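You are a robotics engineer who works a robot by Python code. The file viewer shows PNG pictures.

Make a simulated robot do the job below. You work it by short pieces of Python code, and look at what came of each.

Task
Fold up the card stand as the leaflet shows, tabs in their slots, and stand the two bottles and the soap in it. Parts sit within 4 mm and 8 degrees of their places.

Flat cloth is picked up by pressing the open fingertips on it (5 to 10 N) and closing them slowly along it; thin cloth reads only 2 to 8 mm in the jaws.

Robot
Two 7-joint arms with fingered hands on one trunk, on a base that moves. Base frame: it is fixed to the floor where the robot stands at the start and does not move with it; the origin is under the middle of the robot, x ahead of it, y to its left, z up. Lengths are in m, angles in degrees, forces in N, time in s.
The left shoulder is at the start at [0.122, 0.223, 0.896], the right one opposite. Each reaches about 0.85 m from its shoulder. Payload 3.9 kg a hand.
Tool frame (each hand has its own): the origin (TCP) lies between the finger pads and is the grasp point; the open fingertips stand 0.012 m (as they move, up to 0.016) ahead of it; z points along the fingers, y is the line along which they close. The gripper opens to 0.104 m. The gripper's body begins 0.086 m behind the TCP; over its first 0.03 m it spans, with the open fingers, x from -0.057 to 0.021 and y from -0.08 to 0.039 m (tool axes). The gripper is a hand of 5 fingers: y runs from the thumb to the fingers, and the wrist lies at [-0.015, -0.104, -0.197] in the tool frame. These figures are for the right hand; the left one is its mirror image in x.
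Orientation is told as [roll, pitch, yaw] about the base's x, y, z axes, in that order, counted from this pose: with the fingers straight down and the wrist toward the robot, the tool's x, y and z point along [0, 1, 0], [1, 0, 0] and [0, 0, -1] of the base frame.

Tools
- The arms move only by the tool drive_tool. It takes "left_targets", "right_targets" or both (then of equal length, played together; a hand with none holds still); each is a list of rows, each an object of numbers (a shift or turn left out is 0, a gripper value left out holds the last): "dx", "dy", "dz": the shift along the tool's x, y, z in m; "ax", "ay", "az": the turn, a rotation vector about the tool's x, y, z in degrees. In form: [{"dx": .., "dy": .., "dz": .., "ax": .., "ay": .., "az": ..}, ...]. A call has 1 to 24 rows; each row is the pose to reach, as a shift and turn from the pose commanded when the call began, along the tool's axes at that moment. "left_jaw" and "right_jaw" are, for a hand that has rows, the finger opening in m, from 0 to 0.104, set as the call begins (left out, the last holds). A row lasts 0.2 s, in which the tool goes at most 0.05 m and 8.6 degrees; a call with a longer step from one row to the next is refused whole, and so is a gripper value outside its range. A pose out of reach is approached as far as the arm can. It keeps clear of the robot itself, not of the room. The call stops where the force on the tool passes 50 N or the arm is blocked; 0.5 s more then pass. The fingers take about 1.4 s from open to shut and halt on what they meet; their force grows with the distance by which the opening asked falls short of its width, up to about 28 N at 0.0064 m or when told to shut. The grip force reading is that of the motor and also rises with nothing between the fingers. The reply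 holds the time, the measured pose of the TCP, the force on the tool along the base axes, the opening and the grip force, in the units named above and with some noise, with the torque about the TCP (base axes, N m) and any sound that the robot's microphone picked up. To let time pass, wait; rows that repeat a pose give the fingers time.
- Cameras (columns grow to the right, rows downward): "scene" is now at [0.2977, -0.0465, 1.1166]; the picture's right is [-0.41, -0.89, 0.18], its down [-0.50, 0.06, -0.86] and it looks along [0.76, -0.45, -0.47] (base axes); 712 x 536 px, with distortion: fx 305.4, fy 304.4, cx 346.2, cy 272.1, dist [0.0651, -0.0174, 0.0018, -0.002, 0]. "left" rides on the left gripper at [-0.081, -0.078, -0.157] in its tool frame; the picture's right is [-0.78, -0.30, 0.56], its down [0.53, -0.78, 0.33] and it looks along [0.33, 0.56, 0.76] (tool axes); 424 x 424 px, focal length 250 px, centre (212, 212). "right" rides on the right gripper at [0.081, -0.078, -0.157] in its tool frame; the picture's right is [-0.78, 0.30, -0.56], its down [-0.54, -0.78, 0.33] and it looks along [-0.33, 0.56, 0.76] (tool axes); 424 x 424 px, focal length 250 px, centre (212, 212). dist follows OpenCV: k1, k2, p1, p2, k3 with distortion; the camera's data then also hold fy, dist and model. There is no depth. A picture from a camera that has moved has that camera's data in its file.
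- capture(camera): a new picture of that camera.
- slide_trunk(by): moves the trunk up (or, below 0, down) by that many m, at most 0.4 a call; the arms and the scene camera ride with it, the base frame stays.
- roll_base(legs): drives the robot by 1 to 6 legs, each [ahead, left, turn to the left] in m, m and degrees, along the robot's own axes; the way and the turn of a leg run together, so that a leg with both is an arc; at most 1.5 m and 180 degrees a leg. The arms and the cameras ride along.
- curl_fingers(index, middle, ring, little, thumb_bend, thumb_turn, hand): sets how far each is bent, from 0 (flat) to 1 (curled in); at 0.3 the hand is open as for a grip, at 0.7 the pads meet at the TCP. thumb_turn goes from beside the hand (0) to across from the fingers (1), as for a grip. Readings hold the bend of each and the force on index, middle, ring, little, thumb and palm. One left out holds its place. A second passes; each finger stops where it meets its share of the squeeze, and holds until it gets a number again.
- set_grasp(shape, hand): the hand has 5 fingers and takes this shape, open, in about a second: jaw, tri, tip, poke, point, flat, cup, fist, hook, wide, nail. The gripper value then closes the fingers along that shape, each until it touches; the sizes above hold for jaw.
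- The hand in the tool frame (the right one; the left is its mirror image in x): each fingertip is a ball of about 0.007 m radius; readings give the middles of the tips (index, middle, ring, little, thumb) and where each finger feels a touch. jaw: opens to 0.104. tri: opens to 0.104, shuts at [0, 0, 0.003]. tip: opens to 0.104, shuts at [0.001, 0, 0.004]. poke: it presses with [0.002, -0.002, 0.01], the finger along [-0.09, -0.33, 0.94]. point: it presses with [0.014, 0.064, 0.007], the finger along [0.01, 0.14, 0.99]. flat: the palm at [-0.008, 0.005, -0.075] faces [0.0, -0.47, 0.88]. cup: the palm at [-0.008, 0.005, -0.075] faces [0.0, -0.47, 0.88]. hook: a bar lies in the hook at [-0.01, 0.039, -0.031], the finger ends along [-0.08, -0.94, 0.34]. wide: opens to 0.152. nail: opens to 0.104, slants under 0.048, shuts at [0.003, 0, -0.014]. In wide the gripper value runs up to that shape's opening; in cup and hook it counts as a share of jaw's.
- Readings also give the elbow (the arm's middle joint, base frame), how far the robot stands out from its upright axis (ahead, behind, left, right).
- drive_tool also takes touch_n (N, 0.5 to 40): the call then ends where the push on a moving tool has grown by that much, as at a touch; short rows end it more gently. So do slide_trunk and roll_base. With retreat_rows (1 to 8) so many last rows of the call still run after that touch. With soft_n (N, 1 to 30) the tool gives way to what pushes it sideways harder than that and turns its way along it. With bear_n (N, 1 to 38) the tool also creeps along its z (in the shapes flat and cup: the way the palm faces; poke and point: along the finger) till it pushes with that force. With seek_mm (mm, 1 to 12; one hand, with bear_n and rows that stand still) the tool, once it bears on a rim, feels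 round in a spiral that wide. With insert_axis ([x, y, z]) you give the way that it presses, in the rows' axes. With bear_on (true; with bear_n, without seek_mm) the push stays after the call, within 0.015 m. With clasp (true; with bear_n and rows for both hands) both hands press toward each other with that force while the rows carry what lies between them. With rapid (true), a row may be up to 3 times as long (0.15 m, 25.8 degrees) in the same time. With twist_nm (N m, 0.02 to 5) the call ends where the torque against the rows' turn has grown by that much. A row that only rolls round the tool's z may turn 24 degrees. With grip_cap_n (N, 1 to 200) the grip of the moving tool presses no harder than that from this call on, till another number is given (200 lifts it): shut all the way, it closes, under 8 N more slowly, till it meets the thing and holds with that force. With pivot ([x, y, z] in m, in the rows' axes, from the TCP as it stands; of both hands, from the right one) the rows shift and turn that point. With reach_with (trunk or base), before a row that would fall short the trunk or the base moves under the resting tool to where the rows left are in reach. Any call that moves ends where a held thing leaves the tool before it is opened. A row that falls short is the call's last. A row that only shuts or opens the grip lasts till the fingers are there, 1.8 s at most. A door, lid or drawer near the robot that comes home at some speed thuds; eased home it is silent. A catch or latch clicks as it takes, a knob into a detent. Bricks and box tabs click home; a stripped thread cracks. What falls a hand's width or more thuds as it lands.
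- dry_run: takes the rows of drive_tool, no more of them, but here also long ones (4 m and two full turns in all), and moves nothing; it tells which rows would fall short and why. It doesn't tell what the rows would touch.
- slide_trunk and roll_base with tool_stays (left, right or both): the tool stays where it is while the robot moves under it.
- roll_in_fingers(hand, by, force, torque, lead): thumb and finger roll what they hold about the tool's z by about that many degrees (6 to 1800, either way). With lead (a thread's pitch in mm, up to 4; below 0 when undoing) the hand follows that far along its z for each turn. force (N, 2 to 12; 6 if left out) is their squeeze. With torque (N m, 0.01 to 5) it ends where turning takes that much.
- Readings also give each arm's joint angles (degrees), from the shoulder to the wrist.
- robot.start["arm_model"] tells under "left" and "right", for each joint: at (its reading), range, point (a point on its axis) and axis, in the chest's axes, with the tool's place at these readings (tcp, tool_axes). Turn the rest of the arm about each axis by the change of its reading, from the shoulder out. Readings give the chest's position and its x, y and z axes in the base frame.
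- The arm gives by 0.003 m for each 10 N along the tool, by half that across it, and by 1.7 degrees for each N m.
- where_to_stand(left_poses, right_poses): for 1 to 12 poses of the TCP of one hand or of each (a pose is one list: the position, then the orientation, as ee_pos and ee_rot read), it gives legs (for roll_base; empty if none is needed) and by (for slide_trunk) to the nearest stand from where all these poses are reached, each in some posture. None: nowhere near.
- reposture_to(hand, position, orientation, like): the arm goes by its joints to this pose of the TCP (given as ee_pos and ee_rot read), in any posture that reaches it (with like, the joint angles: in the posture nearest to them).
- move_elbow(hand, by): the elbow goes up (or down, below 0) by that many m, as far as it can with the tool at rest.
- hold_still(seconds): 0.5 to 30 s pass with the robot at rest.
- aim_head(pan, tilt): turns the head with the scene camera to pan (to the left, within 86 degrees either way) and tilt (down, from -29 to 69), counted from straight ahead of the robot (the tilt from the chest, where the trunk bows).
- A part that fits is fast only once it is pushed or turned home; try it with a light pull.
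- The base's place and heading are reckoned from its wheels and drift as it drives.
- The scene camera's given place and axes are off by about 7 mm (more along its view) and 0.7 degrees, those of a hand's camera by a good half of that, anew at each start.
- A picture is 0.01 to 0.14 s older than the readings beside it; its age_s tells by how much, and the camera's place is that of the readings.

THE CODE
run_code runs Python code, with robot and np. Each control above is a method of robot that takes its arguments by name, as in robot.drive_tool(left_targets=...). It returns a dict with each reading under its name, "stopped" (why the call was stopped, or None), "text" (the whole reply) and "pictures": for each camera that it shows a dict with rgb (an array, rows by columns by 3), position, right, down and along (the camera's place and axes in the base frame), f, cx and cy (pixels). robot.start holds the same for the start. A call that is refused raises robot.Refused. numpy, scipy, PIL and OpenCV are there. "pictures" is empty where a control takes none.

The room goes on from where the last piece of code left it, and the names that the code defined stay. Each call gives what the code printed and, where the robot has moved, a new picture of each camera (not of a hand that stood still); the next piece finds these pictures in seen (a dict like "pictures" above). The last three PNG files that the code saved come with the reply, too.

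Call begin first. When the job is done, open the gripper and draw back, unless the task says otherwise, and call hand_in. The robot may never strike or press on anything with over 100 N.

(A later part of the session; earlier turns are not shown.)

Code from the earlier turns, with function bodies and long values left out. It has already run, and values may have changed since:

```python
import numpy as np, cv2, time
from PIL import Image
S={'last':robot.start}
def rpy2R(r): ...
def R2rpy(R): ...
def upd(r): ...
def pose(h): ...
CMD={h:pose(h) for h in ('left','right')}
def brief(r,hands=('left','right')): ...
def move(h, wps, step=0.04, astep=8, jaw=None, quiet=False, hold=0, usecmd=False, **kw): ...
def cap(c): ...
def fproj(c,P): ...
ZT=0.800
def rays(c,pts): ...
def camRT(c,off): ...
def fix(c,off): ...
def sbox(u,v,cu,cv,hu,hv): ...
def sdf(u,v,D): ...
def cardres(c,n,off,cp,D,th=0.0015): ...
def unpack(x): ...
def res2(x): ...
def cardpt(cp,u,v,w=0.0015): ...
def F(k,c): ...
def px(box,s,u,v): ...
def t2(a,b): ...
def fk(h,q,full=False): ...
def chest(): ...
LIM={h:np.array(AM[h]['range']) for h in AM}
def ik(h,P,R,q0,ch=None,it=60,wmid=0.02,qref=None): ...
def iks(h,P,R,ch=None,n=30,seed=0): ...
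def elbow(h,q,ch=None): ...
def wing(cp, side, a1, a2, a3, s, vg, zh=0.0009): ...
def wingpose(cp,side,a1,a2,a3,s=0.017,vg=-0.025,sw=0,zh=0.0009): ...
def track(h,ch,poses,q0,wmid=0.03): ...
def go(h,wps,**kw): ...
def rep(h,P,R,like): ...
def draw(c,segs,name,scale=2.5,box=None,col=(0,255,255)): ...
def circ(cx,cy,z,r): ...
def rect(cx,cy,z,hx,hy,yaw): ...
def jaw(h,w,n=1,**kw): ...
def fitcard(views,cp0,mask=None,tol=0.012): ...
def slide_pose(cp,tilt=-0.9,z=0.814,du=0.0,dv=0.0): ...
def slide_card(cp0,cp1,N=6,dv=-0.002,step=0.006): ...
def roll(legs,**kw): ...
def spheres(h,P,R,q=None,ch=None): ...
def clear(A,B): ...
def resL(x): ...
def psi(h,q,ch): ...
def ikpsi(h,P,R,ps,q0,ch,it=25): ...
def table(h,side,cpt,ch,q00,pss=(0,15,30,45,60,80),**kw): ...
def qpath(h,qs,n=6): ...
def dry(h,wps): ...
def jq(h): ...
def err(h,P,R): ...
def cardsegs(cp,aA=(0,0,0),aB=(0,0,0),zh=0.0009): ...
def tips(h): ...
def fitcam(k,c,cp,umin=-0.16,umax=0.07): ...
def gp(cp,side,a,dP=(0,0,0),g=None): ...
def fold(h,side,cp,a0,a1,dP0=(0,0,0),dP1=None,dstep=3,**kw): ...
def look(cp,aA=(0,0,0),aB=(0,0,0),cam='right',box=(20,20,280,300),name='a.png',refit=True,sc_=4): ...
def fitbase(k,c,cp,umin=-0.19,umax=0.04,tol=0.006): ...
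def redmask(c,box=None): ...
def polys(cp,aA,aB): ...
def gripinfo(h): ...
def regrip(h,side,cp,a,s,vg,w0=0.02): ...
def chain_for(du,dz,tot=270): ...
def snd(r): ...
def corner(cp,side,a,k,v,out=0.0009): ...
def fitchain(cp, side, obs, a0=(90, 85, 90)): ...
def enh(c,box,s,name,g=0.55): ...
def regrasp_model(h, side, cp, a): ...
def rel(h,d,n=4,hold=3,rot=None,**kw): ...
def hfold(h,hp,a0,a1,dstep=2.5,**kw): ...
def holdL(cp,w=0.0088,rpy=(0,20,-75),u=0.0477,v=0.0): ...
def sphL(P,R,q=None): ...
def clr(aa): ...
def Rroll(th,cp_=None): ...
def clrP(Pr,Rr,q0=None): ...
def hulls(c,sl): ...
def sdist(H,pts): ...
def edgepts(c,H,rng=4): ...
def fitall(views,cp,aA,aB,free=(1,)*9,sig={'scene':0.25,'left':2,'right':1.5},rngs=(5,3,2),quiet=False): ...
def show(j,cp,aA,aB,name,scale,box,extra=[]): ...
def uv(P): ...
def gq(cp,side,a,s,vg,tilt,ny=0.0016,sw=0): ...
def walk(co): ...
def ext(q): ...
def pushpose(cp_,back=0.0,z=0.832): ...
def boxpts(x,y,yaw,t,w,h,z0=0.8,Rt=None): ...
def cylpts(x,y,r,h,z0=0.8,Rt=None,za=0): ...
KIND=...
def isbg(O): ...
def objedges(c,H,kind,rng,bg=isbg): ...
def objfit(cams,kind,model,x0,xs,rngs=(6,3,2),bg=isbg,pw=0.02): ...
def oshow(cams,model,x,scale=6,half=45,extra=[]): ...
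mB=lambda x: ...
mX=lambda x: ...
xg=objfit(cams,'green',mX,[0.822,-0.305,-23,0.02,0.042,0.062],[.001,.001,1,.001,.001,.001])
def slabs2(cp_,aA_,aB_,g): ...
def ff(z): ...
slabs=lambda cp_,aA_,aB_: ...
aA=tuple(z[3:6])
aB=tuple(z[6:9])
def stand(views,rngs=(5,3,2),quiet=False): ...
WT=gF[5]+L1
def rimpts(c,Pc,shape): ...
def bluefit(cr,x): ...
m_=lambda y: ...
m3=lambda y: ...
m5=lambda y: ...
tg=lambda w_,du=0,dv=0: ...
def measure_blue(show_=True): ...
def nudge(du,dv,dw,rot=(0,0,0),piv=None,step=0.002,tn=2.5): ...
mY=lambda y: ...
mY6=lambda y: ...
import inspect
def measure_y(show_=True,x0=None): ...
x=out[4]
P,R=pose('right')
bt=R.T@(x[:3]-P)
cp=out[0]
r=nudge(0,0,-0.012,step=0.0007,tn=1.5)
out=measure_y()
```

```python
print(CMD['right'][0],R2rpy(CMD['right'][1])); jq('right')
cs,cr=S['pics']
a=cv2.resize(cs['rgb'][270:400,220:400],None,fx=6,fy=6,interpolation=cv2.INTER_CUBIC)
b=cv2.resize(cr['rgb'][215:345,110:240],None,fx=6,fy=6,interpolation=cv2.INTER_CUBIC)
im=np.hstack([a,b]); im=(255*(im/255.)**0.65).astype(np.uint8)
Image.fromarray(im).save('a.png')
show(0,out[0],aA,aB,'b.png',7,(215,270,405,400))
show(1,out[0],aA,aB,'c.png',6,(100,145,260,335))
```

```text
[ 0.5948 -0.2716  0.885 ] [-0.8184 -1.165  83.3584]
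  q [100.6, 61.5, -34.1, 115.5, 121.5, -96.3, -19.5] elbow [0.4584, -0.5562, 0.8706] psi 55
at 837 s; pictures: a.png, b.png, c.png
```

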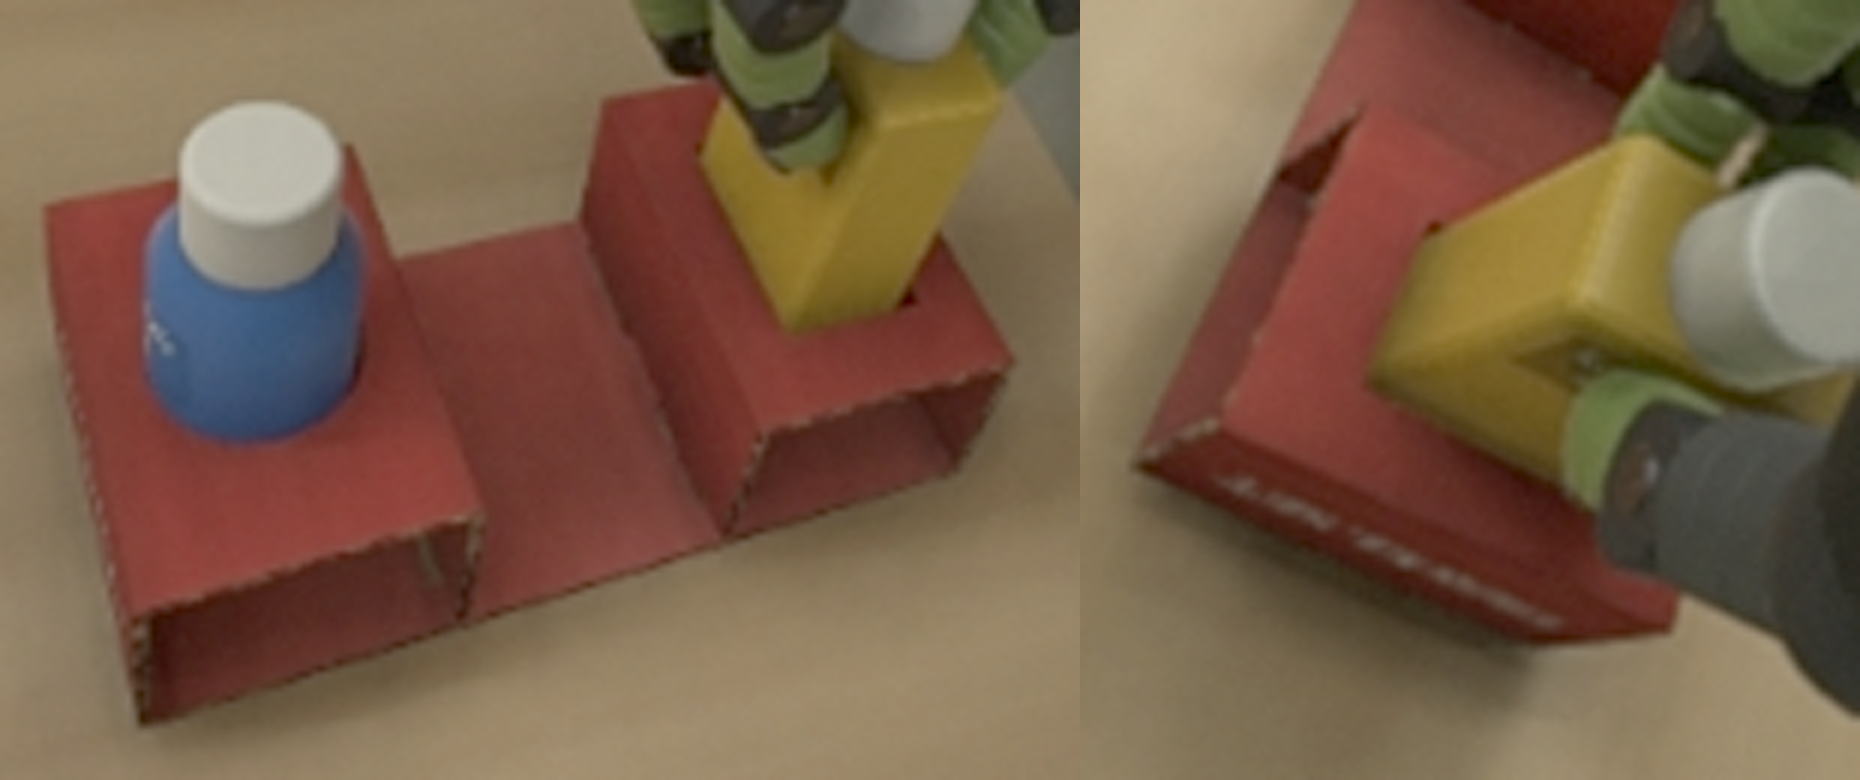

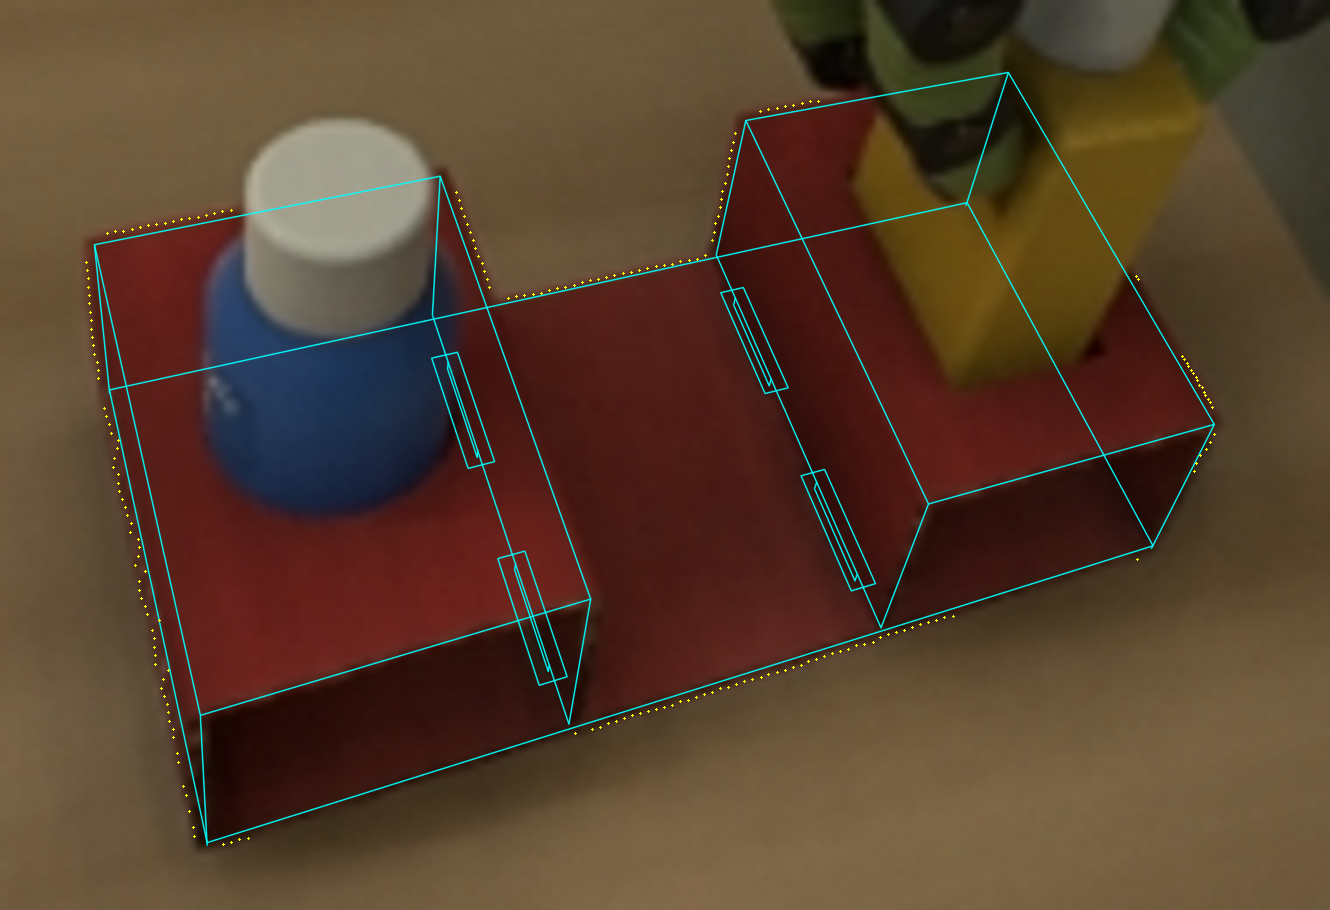

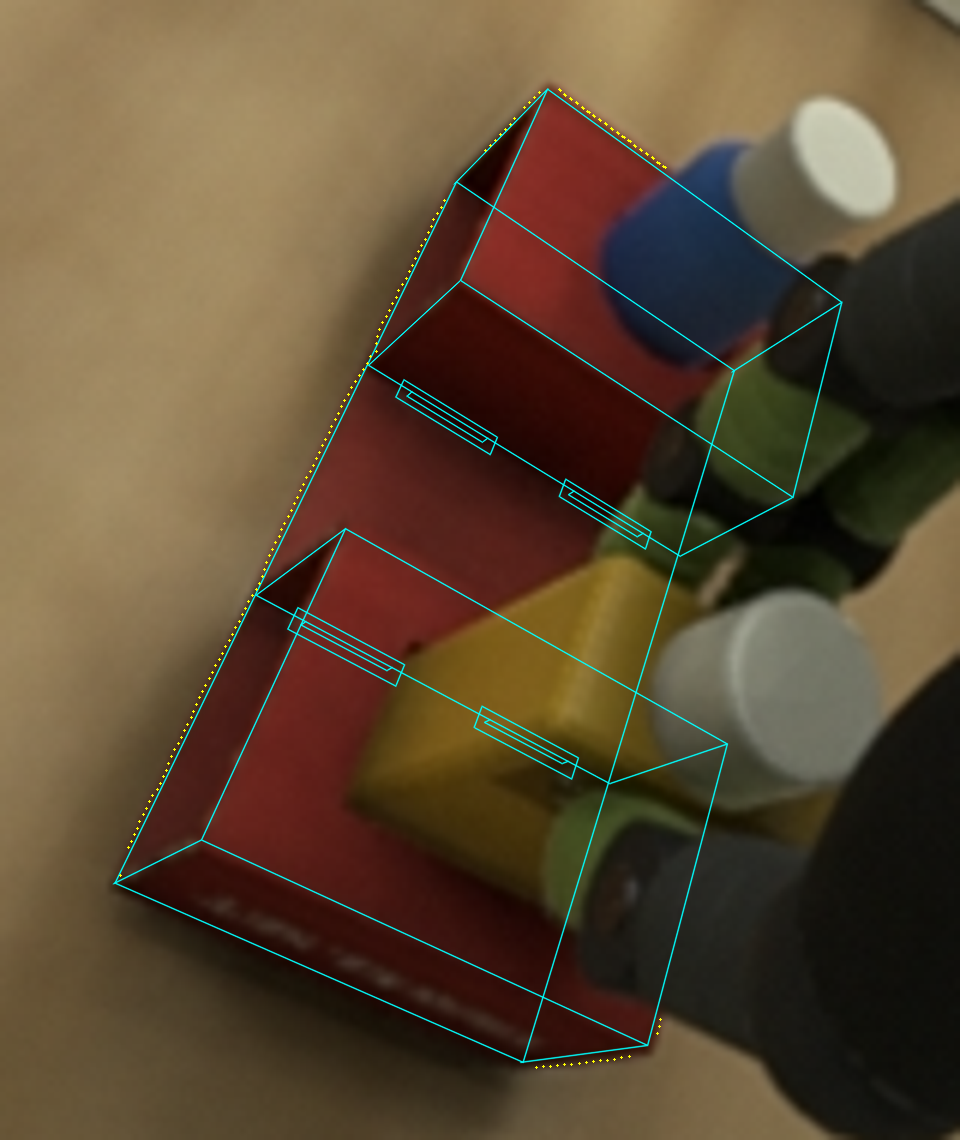

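```python
cp=out[0]
P,R=pose('right'); print('pred bottom',uv(P+R@bt))
r=nudge(0,0,-0.010,step=0.001,tn=1.5); brief(r,('right',))
cs=cap('scene'); cr=cap('right'); cp=stand([('scene',cs),('right',cr)]); P,R=pose('right'); print('pred bottom',uv(P+R@bt))
if not r['stopped']:
    r=nudge(0,0,-0.010,step=0.001,tn=1.5); brief(r,('right',))
    cs=cap('scene'); cr=cap('right'); cp=stand([('scene',cs),('right',cr)]); P,R=pose('right'); print('pred bottom',uv(P+R@bt))
```

```text
pred bottom [-0.0463 -0.0005  0.0307]
nudge None [-0.07, -0.05, -0.46]
t 839.8 stopped: None
  right [0.5955, -0.2718, 0.8758] [-0.6, -1.6, 83.2] F [-0.1, 0.9, -1.0] w 0.0188 ff [3.2, 3.4, 0.0, 0.0, 6.8, 0.0]
stand [ 0.6025 -0.2261] yaw -5.40 [('scene', 201, 0.1), ('right', 170, 0.09)]
pred bottom [-0.0466 -0.001   0.0214]
nudge None [-0.08, -0.19, -0.74]
t 843.0 stopped: None
  right [0.5942, -0.2728, 0.8651] [-0.6, -1.6, 83.2] F [-0.2, -0.7, -0.5] w 0.0199 ff [4.0, 3.5, 0.0, 0.0, 7.5, 0.1]
stand [ 0.6025 -0.2258] yaw -5.51 [('scene', 199, 0.1), ('right', 165, 0.08)]
pred bottom [-0.048  -0.002   0.0107]
at 843 s; pictures: scene, right
```

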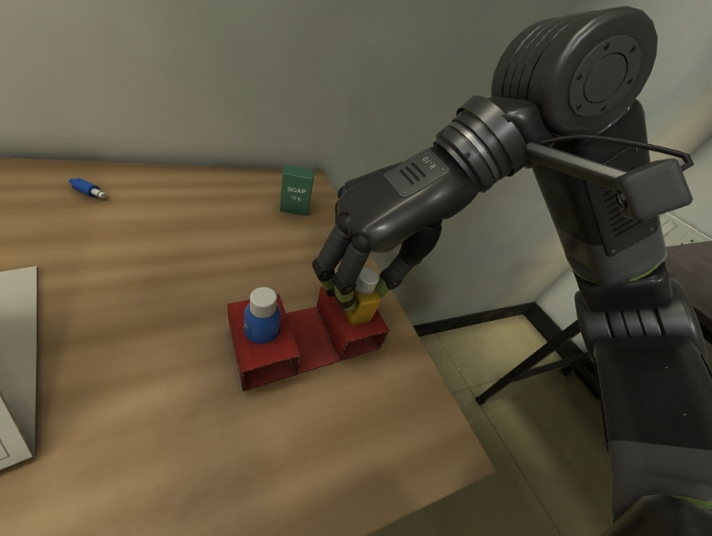

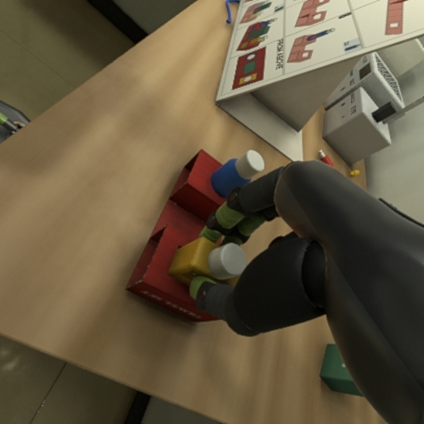

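```python
P,R=CMD['right']; print('cmd bottom',uv(P+R@bt))
r=nudge(0.0002,0.0008,-0.002,step=0.001,tn=1.5)
r=nudge(0,0,-0.008,step=0.0005,tn=1.5); brief(r,('right',)); print(CMD['right'][0])
r=upd(robot.hold_still(seconds=1.0)); print(r.get('right_mean force'),r['right_wrist_force'],r['right_ee_pos'])
```

```text
cmd bottom [-0.0472 -0.0013  0.0106]
nudge None [0.05, 0.0, -0.41]
nudge stopped in row 18 (right hand): the force on the tool changed by as much as was asked; the commanded pose now lies on the row's line, as far along as the tool got None
t 848.6 stopped: stopped in row 18 (right hand): the force on the tool changed by as much as was asked; the commanded pose now lies on the row's line, as far along as the tool got
  right [0.5955, -0.2704, 0.856] [-0.6, -1.6, 83.2] F [0.2, -0.1, 1.2] w 0.0197 ff [4.0, 3.8, 0.1, 0.1, 7.8, 0.0]
[ 0.5955 -0.2704  0.856 ]
[1.08, -0.03, 1.27] [0.6, -0.1, 0.3] [0.5954, -0.2703, 0.856]
at 850 s; pictures: scene, right
```

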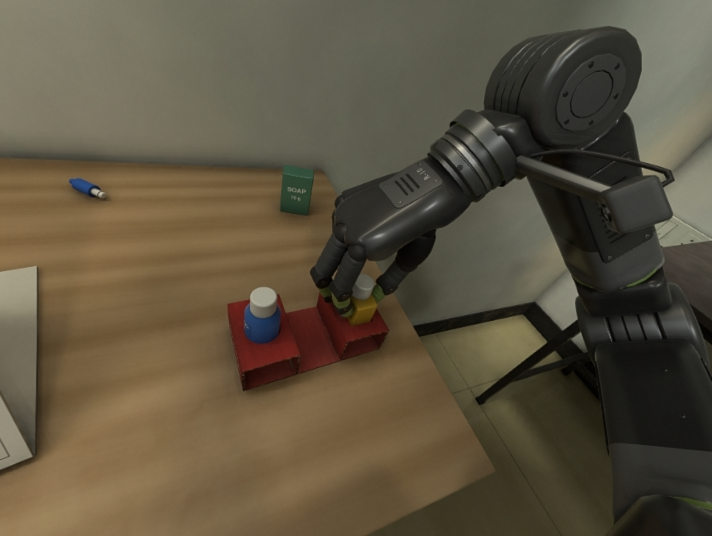

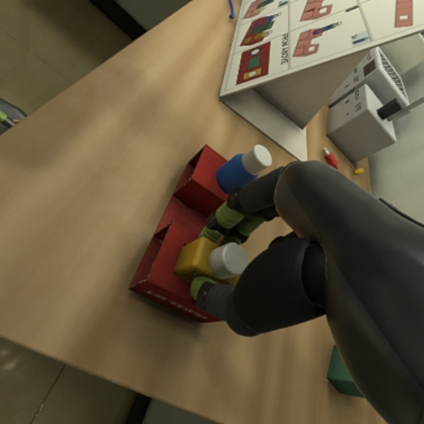

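```python
r=jaw('right',0.028,n=3); snd(r)
r=jaw('right',0.036,n=3); snd(r)
if max(r['right_finger forces'][:5])<0.6:
    P,R=pose('right')
    r=move('right',[(P+[0,0,0.03],R)],step=0.004,touch_n=3); snd(r)
    if not r['stopped']:
        r=move('right',[(P+[0,0,0.085],R)],step=0.01,hold=2,usecmd=True); snd(r)
cs=cap('scene'); cr=cap('right'); cp=stand([('scene',cs),('right',cr)])
```

```text
t 851.4 stopped: None
  right [0.5954, -0.2704, 0.8556] [-0.6, -1.6, 83.2] F [-0.1, -1.3, -0.6] w 0.0261 ff [0.0, 0.0, 0.0, 0.1, 0.0, 0.0]
t 852.5 stopped: None
  right [0.5954, -0.2704, 0.8556] [-0.6, -1.6, 83.2] F [0.1, -0.2, 1.1] w 0.0327 ff [0.1, 0.0, 0.0, 0.0, 0.0, 0.0]
t 854.4 stopped: None
  right [0.5963, -0.2716, 0.8857] [-0.6, -1.7, 83.2] F [1.0, 0.4, 0.1] w 0.0327 ff [0.0, 0.0, 0.0, 0.0, 0.1, 0.0]
t 856.1 stopped: None
  right [0.5963, -0.2693, 0.9417] [-0.6, -1.6, 83.2] F [-0.3, -0.2, 0.2] w 0.0327 ff [0.0, 0.1, 0.1, 0.1, 0.1, 0.0]
stand [ 0.6025 -0.2261] yaw -5.38 [('scene', 230, 0.09), ('right', 218, 0.07)]
at 856 s; pictures: scene, right
```

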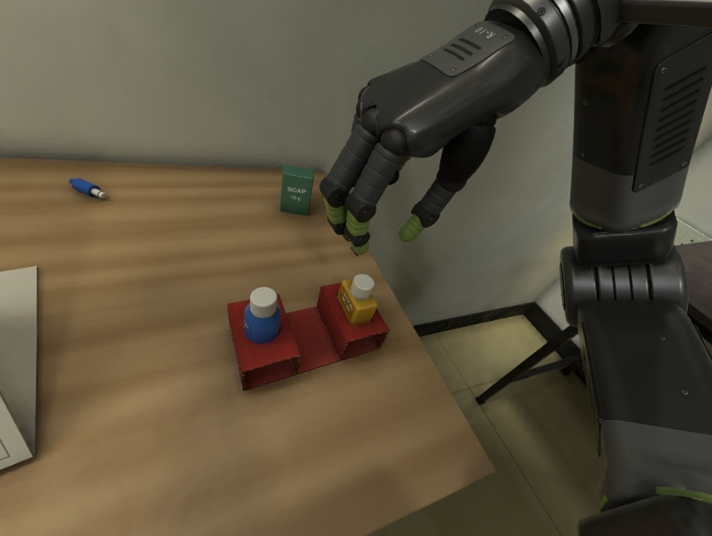

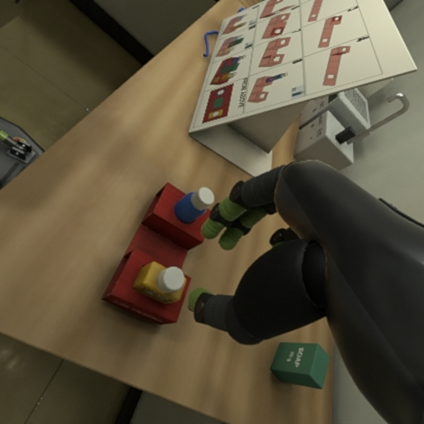

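```python
cams=S['cams']
h=cardpt(cp,-0.0462,0,0.0023)
xy=objfit(cams,'yellow',lambda y: boxpts(y[0],y[1],y[2],0.0212,0.0372,0.0605+0.0023-0.036,z0=0.836),[h[0],h[1],84.5],[.001,.001,1],rngs=(5,3,2),pw=0.02,bg=lambda O: not(O[1]>0.6*O[0] and O[2]<0.35*O[0]) and O[1]<0.9*O[0])
print('yellow uv',uv([xy[0],xy[1],ZT]),'dyaw',xy[2]-np.degrees(cp[2])-90)
b=cv2.resize(cr['rgb'][0:140,180:330],None,fx=7,fy=7,interpolation=cv2.INTER_CUBIC)
Image.fromarray(np.rot90(b,1)).save('b.png')
print(xg)
import os; print([f for f in os.listdir('.') if f.endswith('.png')])
```

```text
yellow [ 0.5974 -0.2711 85.2885] [(105, 0.22), (44, 0.7)]
yellow uv [-0.0453 -0.0008  0.    ] dyaw 0.6668274745159266
[  0.8216  -0.3037 -25.9836   0.0232   0.0421   0.0646]
['r.png', 'a.png', 'c.png', 's.png', 'l.png', 'b.png']
at 856 s; pictures: b.png
```

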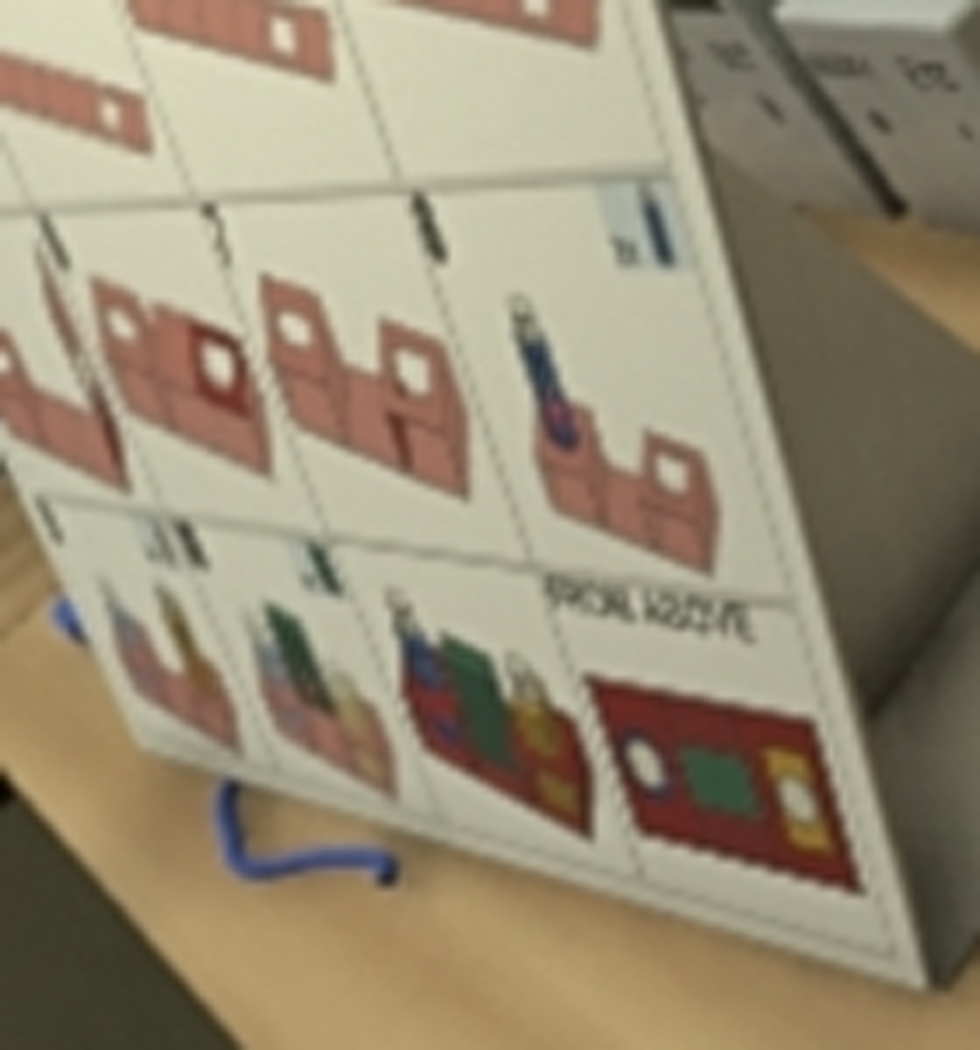

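```python
P,R=pose('right')
r=move('right',[(np.array([0.66,-0.28,0.98]),rpy2R([0,0,70]))],step=0.02,astep=5,hold=1)
jq('right')
poses=[[0.8216,-0.3037,0.856,0,0,-28],[0.8216,-0.3037,0.96,0,0,-28],[0.6025,-0.226,0.858,0,0,-7.5],[0.6025,-0.226,0.96,0,0,-7.5]]
print(robot.where_to_stand(right_poses=poses)['text'])
print({k:v for k,v in S['last'].items() if 'base' in k or 'chest' in k or 'trunk' in k or 'fingertips' in k})
```

```text
t 857.4 stopped: None
  right [0.6584, -0.2818, 0.9795] [0.3, 0.0, 70.1] F [0.2, -0.1, -0.3] w 0.0327 ff [0.0, 0.0, 0.0, 0.0, 0.0, 0.0]
  q [122.1, 50.6, -43.6, 93.7, 114.8, -106.0, -11.5] elbow [0.5073, -0.5188, 0.9387] psi 50
legs: []
by: 0.0
{'left_fingertips': [[-0.0056, 0.0219, 0.0042], [0.0111, 0.0229, 0.004], [0.0272, 0.0218, 0.0002], [0.0431, 0.0254, -0.0123], [0.001, -0.0226, 0.0028]], 'right_fingertips': [[0.0095, 0.0239, 0.0046], [-0.0086, 0.0245, 0.0035], [-0.025, -0.0072, -0.0556], [-0.0368, -0.0082, -0.0624], [0.0001, -0.0261, 0.0026]], 'trunk travel left (down, up)': [-0.048, 0.343], 'chest position': [0.2584, -0.0506, 0.9073], 'chest axes': [[0.9142, -0.0012, -0.4054], [0.0012, 1.0, -0.0001], [0.4054, -0.0004, 0.9142]]}
at 857 s; pictures: scene, right
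```

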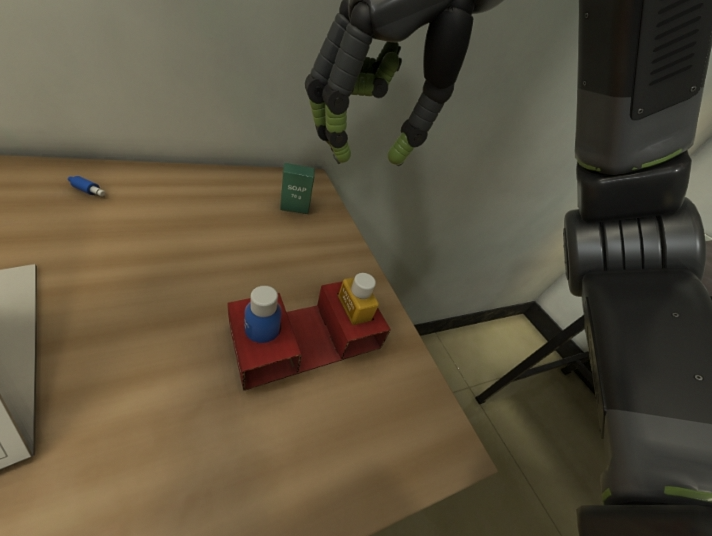

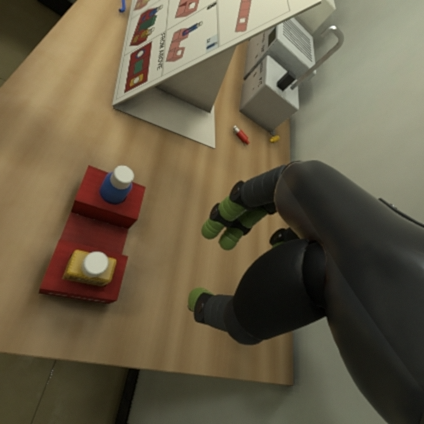

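```python
print(LIM['right'].T)
cP,cR=chest()
q0=S['last']['right_joints'] if 'right_joints' in S['last'] else None
print([k for k in S['last'] if 'joint' in k])
q0=[v for k,v in S['last'].items() if 'joint' in k and 'right' in k][0]
for back in (0,0.06,0.10,0.14):
    q=np.array(q0,float)
    print('back',back)
    for P_,yw in [((0.74,-0.30,0.97),20),((0.8216,-0.3037,0.96),-28),((0.8216,-0.3037,0.856),-28),((0.70,-0.26,0.96),-15),((0.6025,-0.226,0.94),-7.5),((0.6025,-0.226,0.858),-7.5)]:
        q,e=ik('right',P_,rpy2R([0,0,yw]),q,ch=(cP-[back,0,0],cR))
        _,_,pts,_=fk('right',q,True)
        print('  ',P_,np.round(q),round(e,4),'elbow',np.round(cP-[back,0,0]+cR@pts[3],3))
```

```text
[[ -66.  -23. -147.    2. -164. -115. -172.]
 [ 170.  147.  147.  144.  164.  115.  172.]]
['left_joint angles', 'right_joint angles', "left joints allow a turn about the tool's z of", "right joints allow a turn about the tool's z of"]
back 0
   (0.74, -0.3, 0.97) [130.  51. -59.  95.  88. -99.  25.] 0.0 elbow [ 0.499 -0.518  0.963]
   (0.8216, -0.3037, 0.96) [ 136.   37.  -75.   81.   67. -107.   62.] 0.0 elbow [ 0.543 -0.455  1.   ]
   (0.8216, -0.3037, 0.856) [ 124.   43.  -76.   94.   62. -101.   71.] 0.0 elbow [ 0.539 -0.483  0.944]
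   (0.7, -0.26, 0.96) [ 142.   46.  -73.  108.   83. -110.   72.] 0.0 elbow [ 0.502 -0.496  1.01 ]
   (0.6025, -0.226, 0.94) [ 146.   49.  -69.  126.   97. -110.   84.] 0.0 elbow [ 0.484 -0.507  1.02 ]
   (0.6025, -0.226, 0.858) [ 136.   52.  -72.  138.   88. -105.   90.] 0.0 elbow [ 0.489 -0.521  0.98 ]
back 0.06
   (0.74, -0.3, 0.97) [129.  44. -60.  82.  83. -96.  17.] 0.0 elbow [ 0.468 -0.489  0.966]
   (0.8216, -0.3037, 0.96) [ 133.   28.  -71.   63.   59. -103.   53.] 0.0 elbow [ 0.511 -0.412  0.995]
   (0.8216, -0.3037, 0.856) [121.  35. -73.  78.  57. -98.  62.] 0.0 elbow [ 0.507 -0.446  0.936]
   (0.7, -0.26, 0.96) [ 138.   41.  -73.   96.   76. -107.   64.] 0.0 elbow [ 0.466 -0.474  1.003]
   (0.6025, -0.226, 0.94) [ 141.   46.  -71.  117.   88. -108.   75.] 0.0 elbow [ 0.442 -0.496  1.009]
   (0.6025, -0.226, 0.858) [ 131.   50.  -74.  128.   80. -103.   81.] 0.0 elbow [ 0.444 -0.512  0.966]
back 0.1
   (0.74, -0.3, 0.97) [128.  39. -59.  71.  80. -95.  11.] 0.0 elbow [ 0.448 -0.464  0.969]
   (0.8216, -0.3037, 0.96) [131.  21. -67.  48.  52. -99.  45.] 0.0 elbow [ 0.488 -0.371  0.995]
   (0.8216, -0.3037, 0.856) [120.  29. -68.  65.  51. -95.  55.] 0.0 elbow [ 0.486 -0.413  0.93 ]
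   (0.7, -0.26, 0.96) [ 135.   37.  -72.   88.   72. -105.   58.] 0.0 elbow [ 0.443 -0.456  0.998]
   (0.6025, -0.226, 0.94) [ 139.   44.  -72.  110.   83. -106.   70.] 0.0 elbow [ 0.416 -0.486  1.003]
   (0.6025, -0.226, 0.858) [ 129.   48.  -74.  120.   76. -101.   76.] 0.0 elbow [ 0.416 -0.503  0.959]
back 0.14
   (0.74, -0.3, 0.97) [128.  32. -58.  58.  75. -93.   4.] 0.0 elbow [ 0.427 -0.431  0.975]
   (0.8216, -0.3037, 0.96) [134.   7. -58.  18.  42. -89.  32.] 0.0 elbow [ 0.455 -0.295  1.017]
   (0.8216, -0.3037, 0.856) [118.  20. -60.  48.  42. -91.  46.] 0.0 elbow [ 0.465 -0.367  0.928]
   (0.7, -0.26, 0.96) [ 132.   32.  -69.   77.   66. -103.   52.] 0.0 elbow [ 0.422 -0.432  0.99 ]
   (0.6025, -0.226, 0.94) [ 136.   41.  -72.  103.   79. -104.   65.] 0.0 elbow [ 0.39  -0.473  0.996]
   (0.6025, -0.226, 0.858) [127.  45. -75. 112.  72. -99.  70.] 0.0 elbow [ 0.39  -0.491  0.952]
at 857 s; pictures: none, as the robot has not moved
```

```python
r=roll([[-0.08,0,0]])
r=jaw('right',0.056,n=2)
wps=[(np.array([0.72,-0.30,0.975]),rpy2R([0,0,25])),(np.array([0.8216,-0.3037,0.925]),rpy2R([0,0,-28]))]
r=go('right',wps,step=0.025,astep=6,hold=2); jq('right')
cs=cap('scene'); cr=cap('right')
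cams=[F('scene',cs),F('right',cr)]
mG=lambda y: boxpts(y[0],y[1],y[2],0.0232,0.0421,0.0646)
for cc in ([cams[0]],[cams[1]],cams):
    xs_=objfit(cc,'green',mG,xg[:3],[.001,.001,1],rngs=(8,5,3,2),pw=0.01)
Image.fromarray(oshow(cams,mG,xs_,6,62)).save('a.png')
```

```text
t 859.1 stopped: None
[0.0893, -0.0507, -0.3] [0.557, 0.458, 0.518, 0.546]
t 860.3 stopped: None
  right [0.5793, -0.2818, 0.9792] [0.2, 0.0, 70.1] F [0.9, 0.9, 0.2] w 0.0525 ff [0.0, 0.0, 0.0, 0.0, 0.0, 0.0]
t 864.3 stopped: None
  right [0.8217, -0.3039, 0.9258] [-0.1, 0.3, -27.7] F [0.5, -0.5, -0.3] w 0.0525 ff [0.0, 0.0, 0.0, 0.0, 0.1, 0.0]
  q [128.2, 28.2, -69.9, 63.2, 56.3, -100.1, 53.1] elbow [0.4988, -0.4133, 0.9766] psi 73
green [  0.8157  -0.3021 -25.0615] [(102, 0.12)]
green [  0.8226  -0.3021 -26.172 ] [(115, 0.17)]
green [  0.8225  -0.3025 -26.1067] [(89, 1.44), (116, 0.13)]
at 864 s; pictures: scene, right, left, a.png
```

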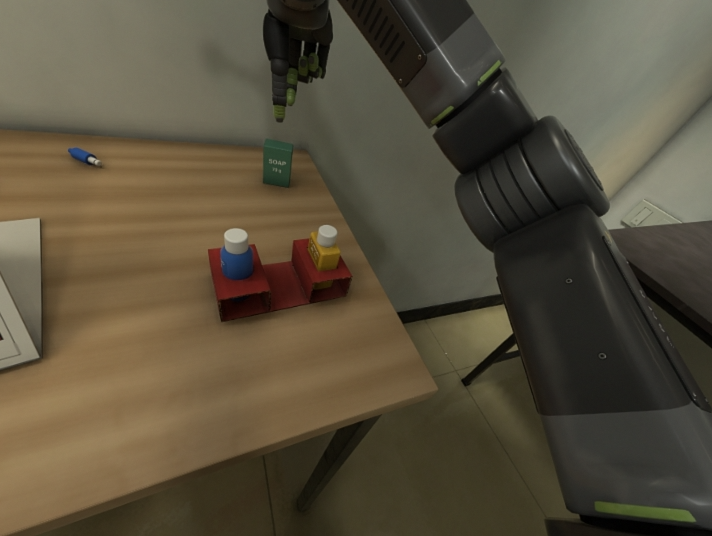

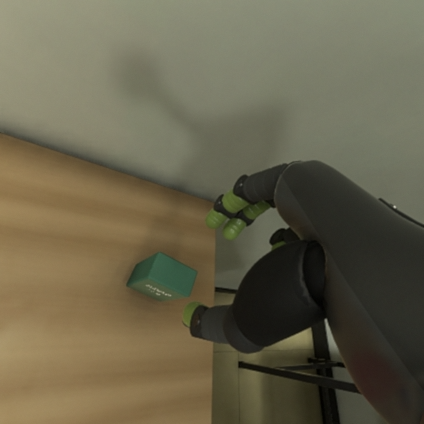

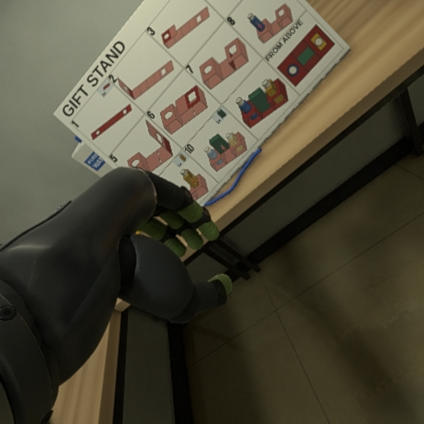

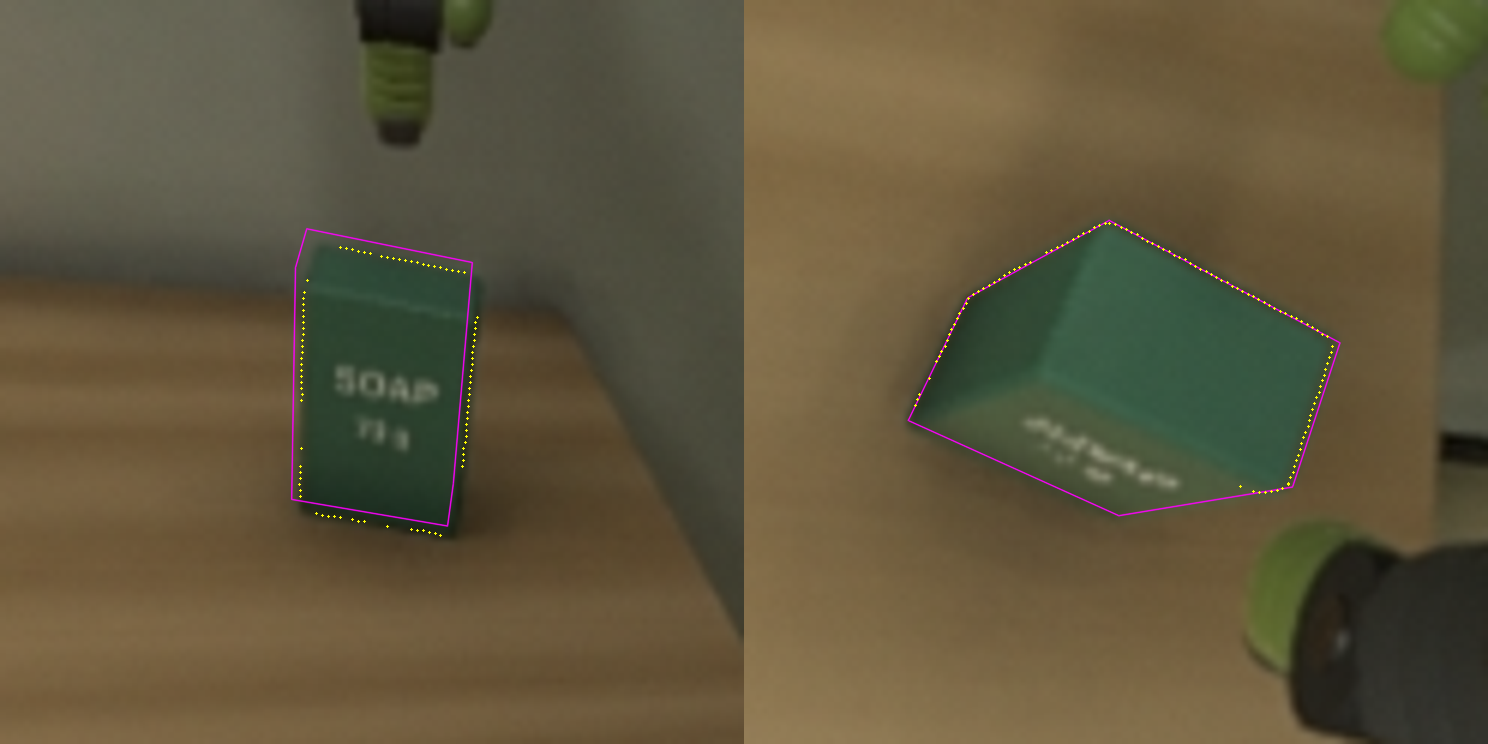

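```python
Rg=rpy2R([0,0,-27.3])
Pg=np.array([0.8226,-0.3021,0.885])+Rg@np.array([0,0.001,0])
r=go('right',[(Pg,Rg)],step=0.008,astep=2,hold=3,touch_n=3)
cr=cap('right'); cs=cap('scene'); cams=[F('scene',cs),F('right',cr)]
x1=objfit([cams[0]],'green',mG,[0.816,-0.302,-26],[.001,.001,1],rngs=(8,5,3,2),pw=0.01)
xs_=objfit([cams[1]],'green',mG,xs_,[.001,.001,1],rngs=(8,5,3,2),pw=0.01)
P,R=pose('right'); print('soap top centre in tool',R.T@(np.array([xs_[0],xs_[1],0.8646])-P))
Image.fromarray(oshow([cams[1]],mG,xs_,7,70,tips('right'))).save('a.png')
```

```text
t 866.7 stopped: None
  right [0.8226, -0.3028, 0.8844] [-0.2, -0.3, -27.7] F [0.0, 0.7, -0.1] w 0.0525 ff [0.1, 0.0, 0.0, 0.0, 0.1, 0.1]
green [  0.8153  -0.3018 -25.2776] [(59, 0.12)]
green [  0.8231  -0.3022 -26.2136] [(137, 0.14)]
soap top centre in tool [0.0009 0.0001 0.0198]
at 867 s; pictures: scene, right, a.png
```

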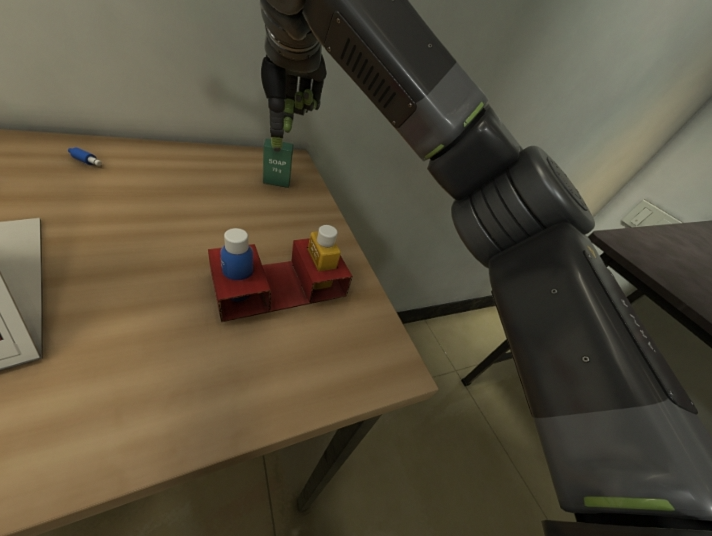

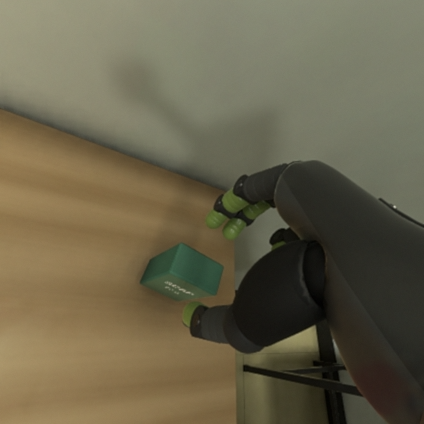

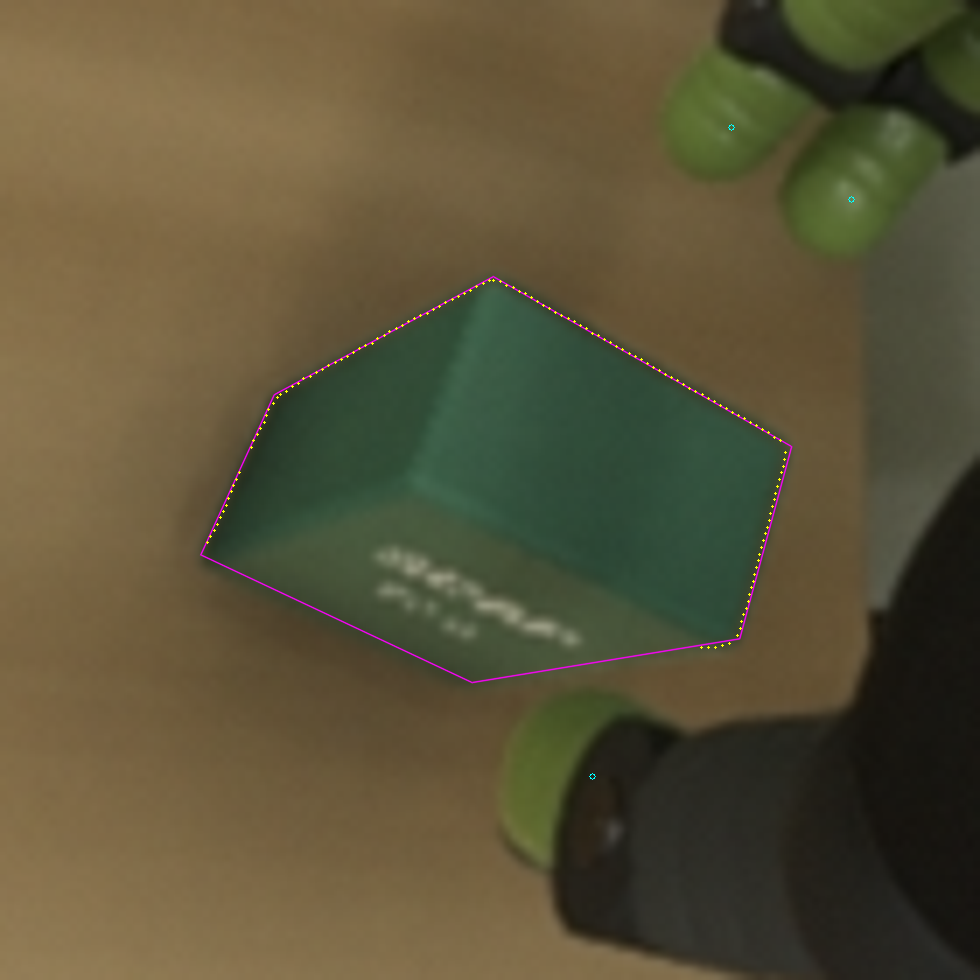

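```python
Pg=np.array([0.8231,-0.3022,0.8552])+Rg@np.array([0,0.001,0])
r=go('right',[(Pg,Rg)],step=0.004,astep=2,hold=3,touch_n=2.5)
if not r['stopped']:
    r=jaw('right',0.036,n=2,grip_cap_n=7.8)
    cr=cap('right'); cams=[F('right',cr)]
    xs_=objfit(cams,'green',mG,xs_,[.001,.001,1],rngs=(5,3,2),pw=0.01)
    P,R=pose('right'); print('soap top centre in tool',R.T@(np.array([xs_[0],xs_[1],0.8646])-P), S['last']['right_fingertips'])
    Image.fromarray(oshow(cams,mG,xs_,7,70,tips('right'))).save('a.png')
```

```text
t 869.1 stopped: None
  right [0.8249, -0.3024, 0.8543] [0.2, 0.1, -27.3] F [0.8, 1.4, -0.9] w 0.0525 ff [0.0, 0.1, 0.1, 0.0, 0.0, 0.0]
t 870.4 stopped: None
  right [0.8249, -0.3022, 0.8545] [0.2, 0.1, -27.3] F [-0.2, -0.1, 0.1] w 0.0377 ff [0.0, 0.0, 0.0, 0.0, 0.0, 0.0]
green [  0.8232  -0.3024 -26.1101] [(94, 0.11)]
soap top centre in tool [-0.0009 -0.0015 -0.0101] [[0.0085, 0.0249, 0.0041], [-0.0091, 0.0252, 0.0044], [-0.025, -0.0072, -0.0556], [-0.0356, -0.0081, -0.0615], [-0.0003, -0.0255, 0.003]]
at 870 s; pictures: scene, right, a.png
```

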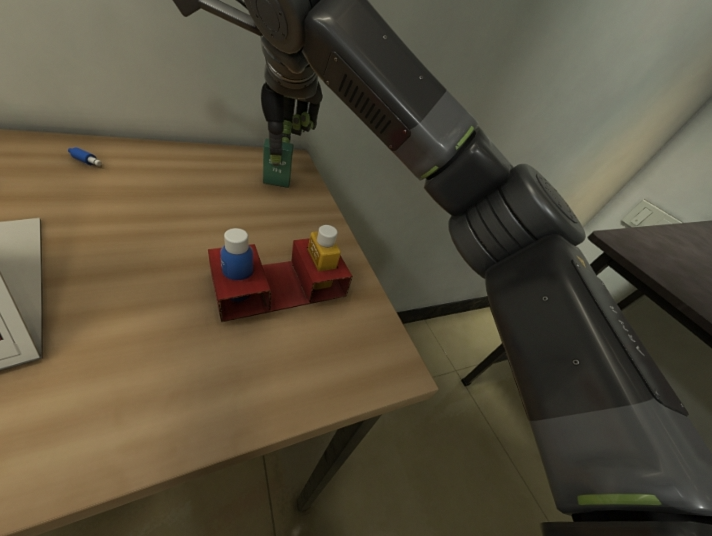

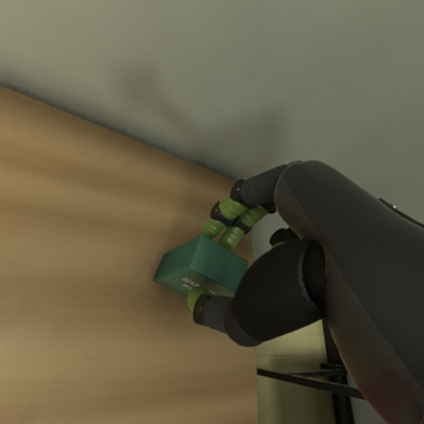

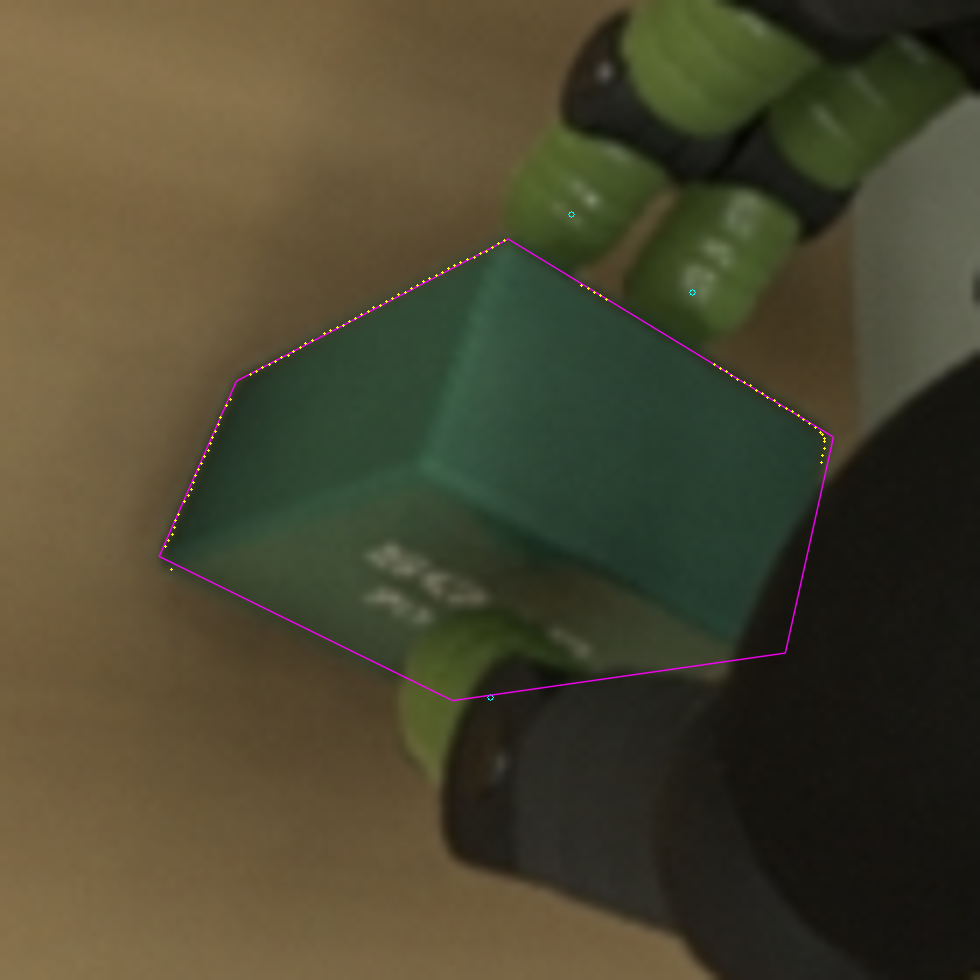

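```python
r=jaw('right',0.0,n=2,grip_cap_n=7.8); snd(r)
r=upd(robot.hold_still(seconds=0.7)); print(r['right_grip_width'],r['right_finger forces'],r.get('right_mean force'),r['right_ee_pos'])
zgrasp=r['right_ee_pos'][2]
ff=r['right_finger forces']
if ff[0]>1.5 and ff[1]>1.5 and ff[4]>4:
    P,R=pose('right')
    r=move('right',[(P+[0,0,0.02],R)],step=0.004,hold=4); print(r.get('right_mean force'))
    cr=cap('right'); cams=[F('right',cr)]
    mG6=lambda y: boxpts(y[0],y[1],y[5],0.0232,0.0421,0.0646,z0=y[2],Rt=y[3:5])
    x=objfit(cams,'green',mG6,[xs_[0],xs_[1],0.82,0,0,xs_[2]],[.001,.001,.001,1,1,1],rngs=(6,3,2),pw=0.1)
    P,R=pose('right'); print('bottom in tool',R.T@(x[:3]-P))
    Image.fromarray(oshow(cams,mG6,x,7,70,tips('right'))).save('a.png')
```

```text
t 872.4 stopped: None
  right [0.8248, -0.3023, 0.8545] [0.2, 0.1, -27.3] F [-0.2, -0.4, -0.2] w 0.0221 ff [3.0, 3.6, 0.0, 0.0, 6.6, 0.0]
0.0221 [2.9, 3.7, 0.0, 0.1, 6.6, 0.0] [-0.4, 0.0, 0.24] [0.8248, -0.3022, 0.8545]
t 875.1 stopped: None
  right [0.8253, -0.3012, 0.8746] [0.2, 0.1, -27.3] F [-0.3, -0.3, -1.6] w 0.0218 ff [2.8, 3.7, 0.0, 0.0, 6.4, 0.0]
[-0.03, -0.19, -0.53]
green [  0.8225  -0.3018   0.8192  -0.5267  -0.1408 -26.3391] [(70, 0.05)]
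bottom in tool [-0.002  -0.0021  0.0554]
at 875 s; pictures: scene, right, a.png
```

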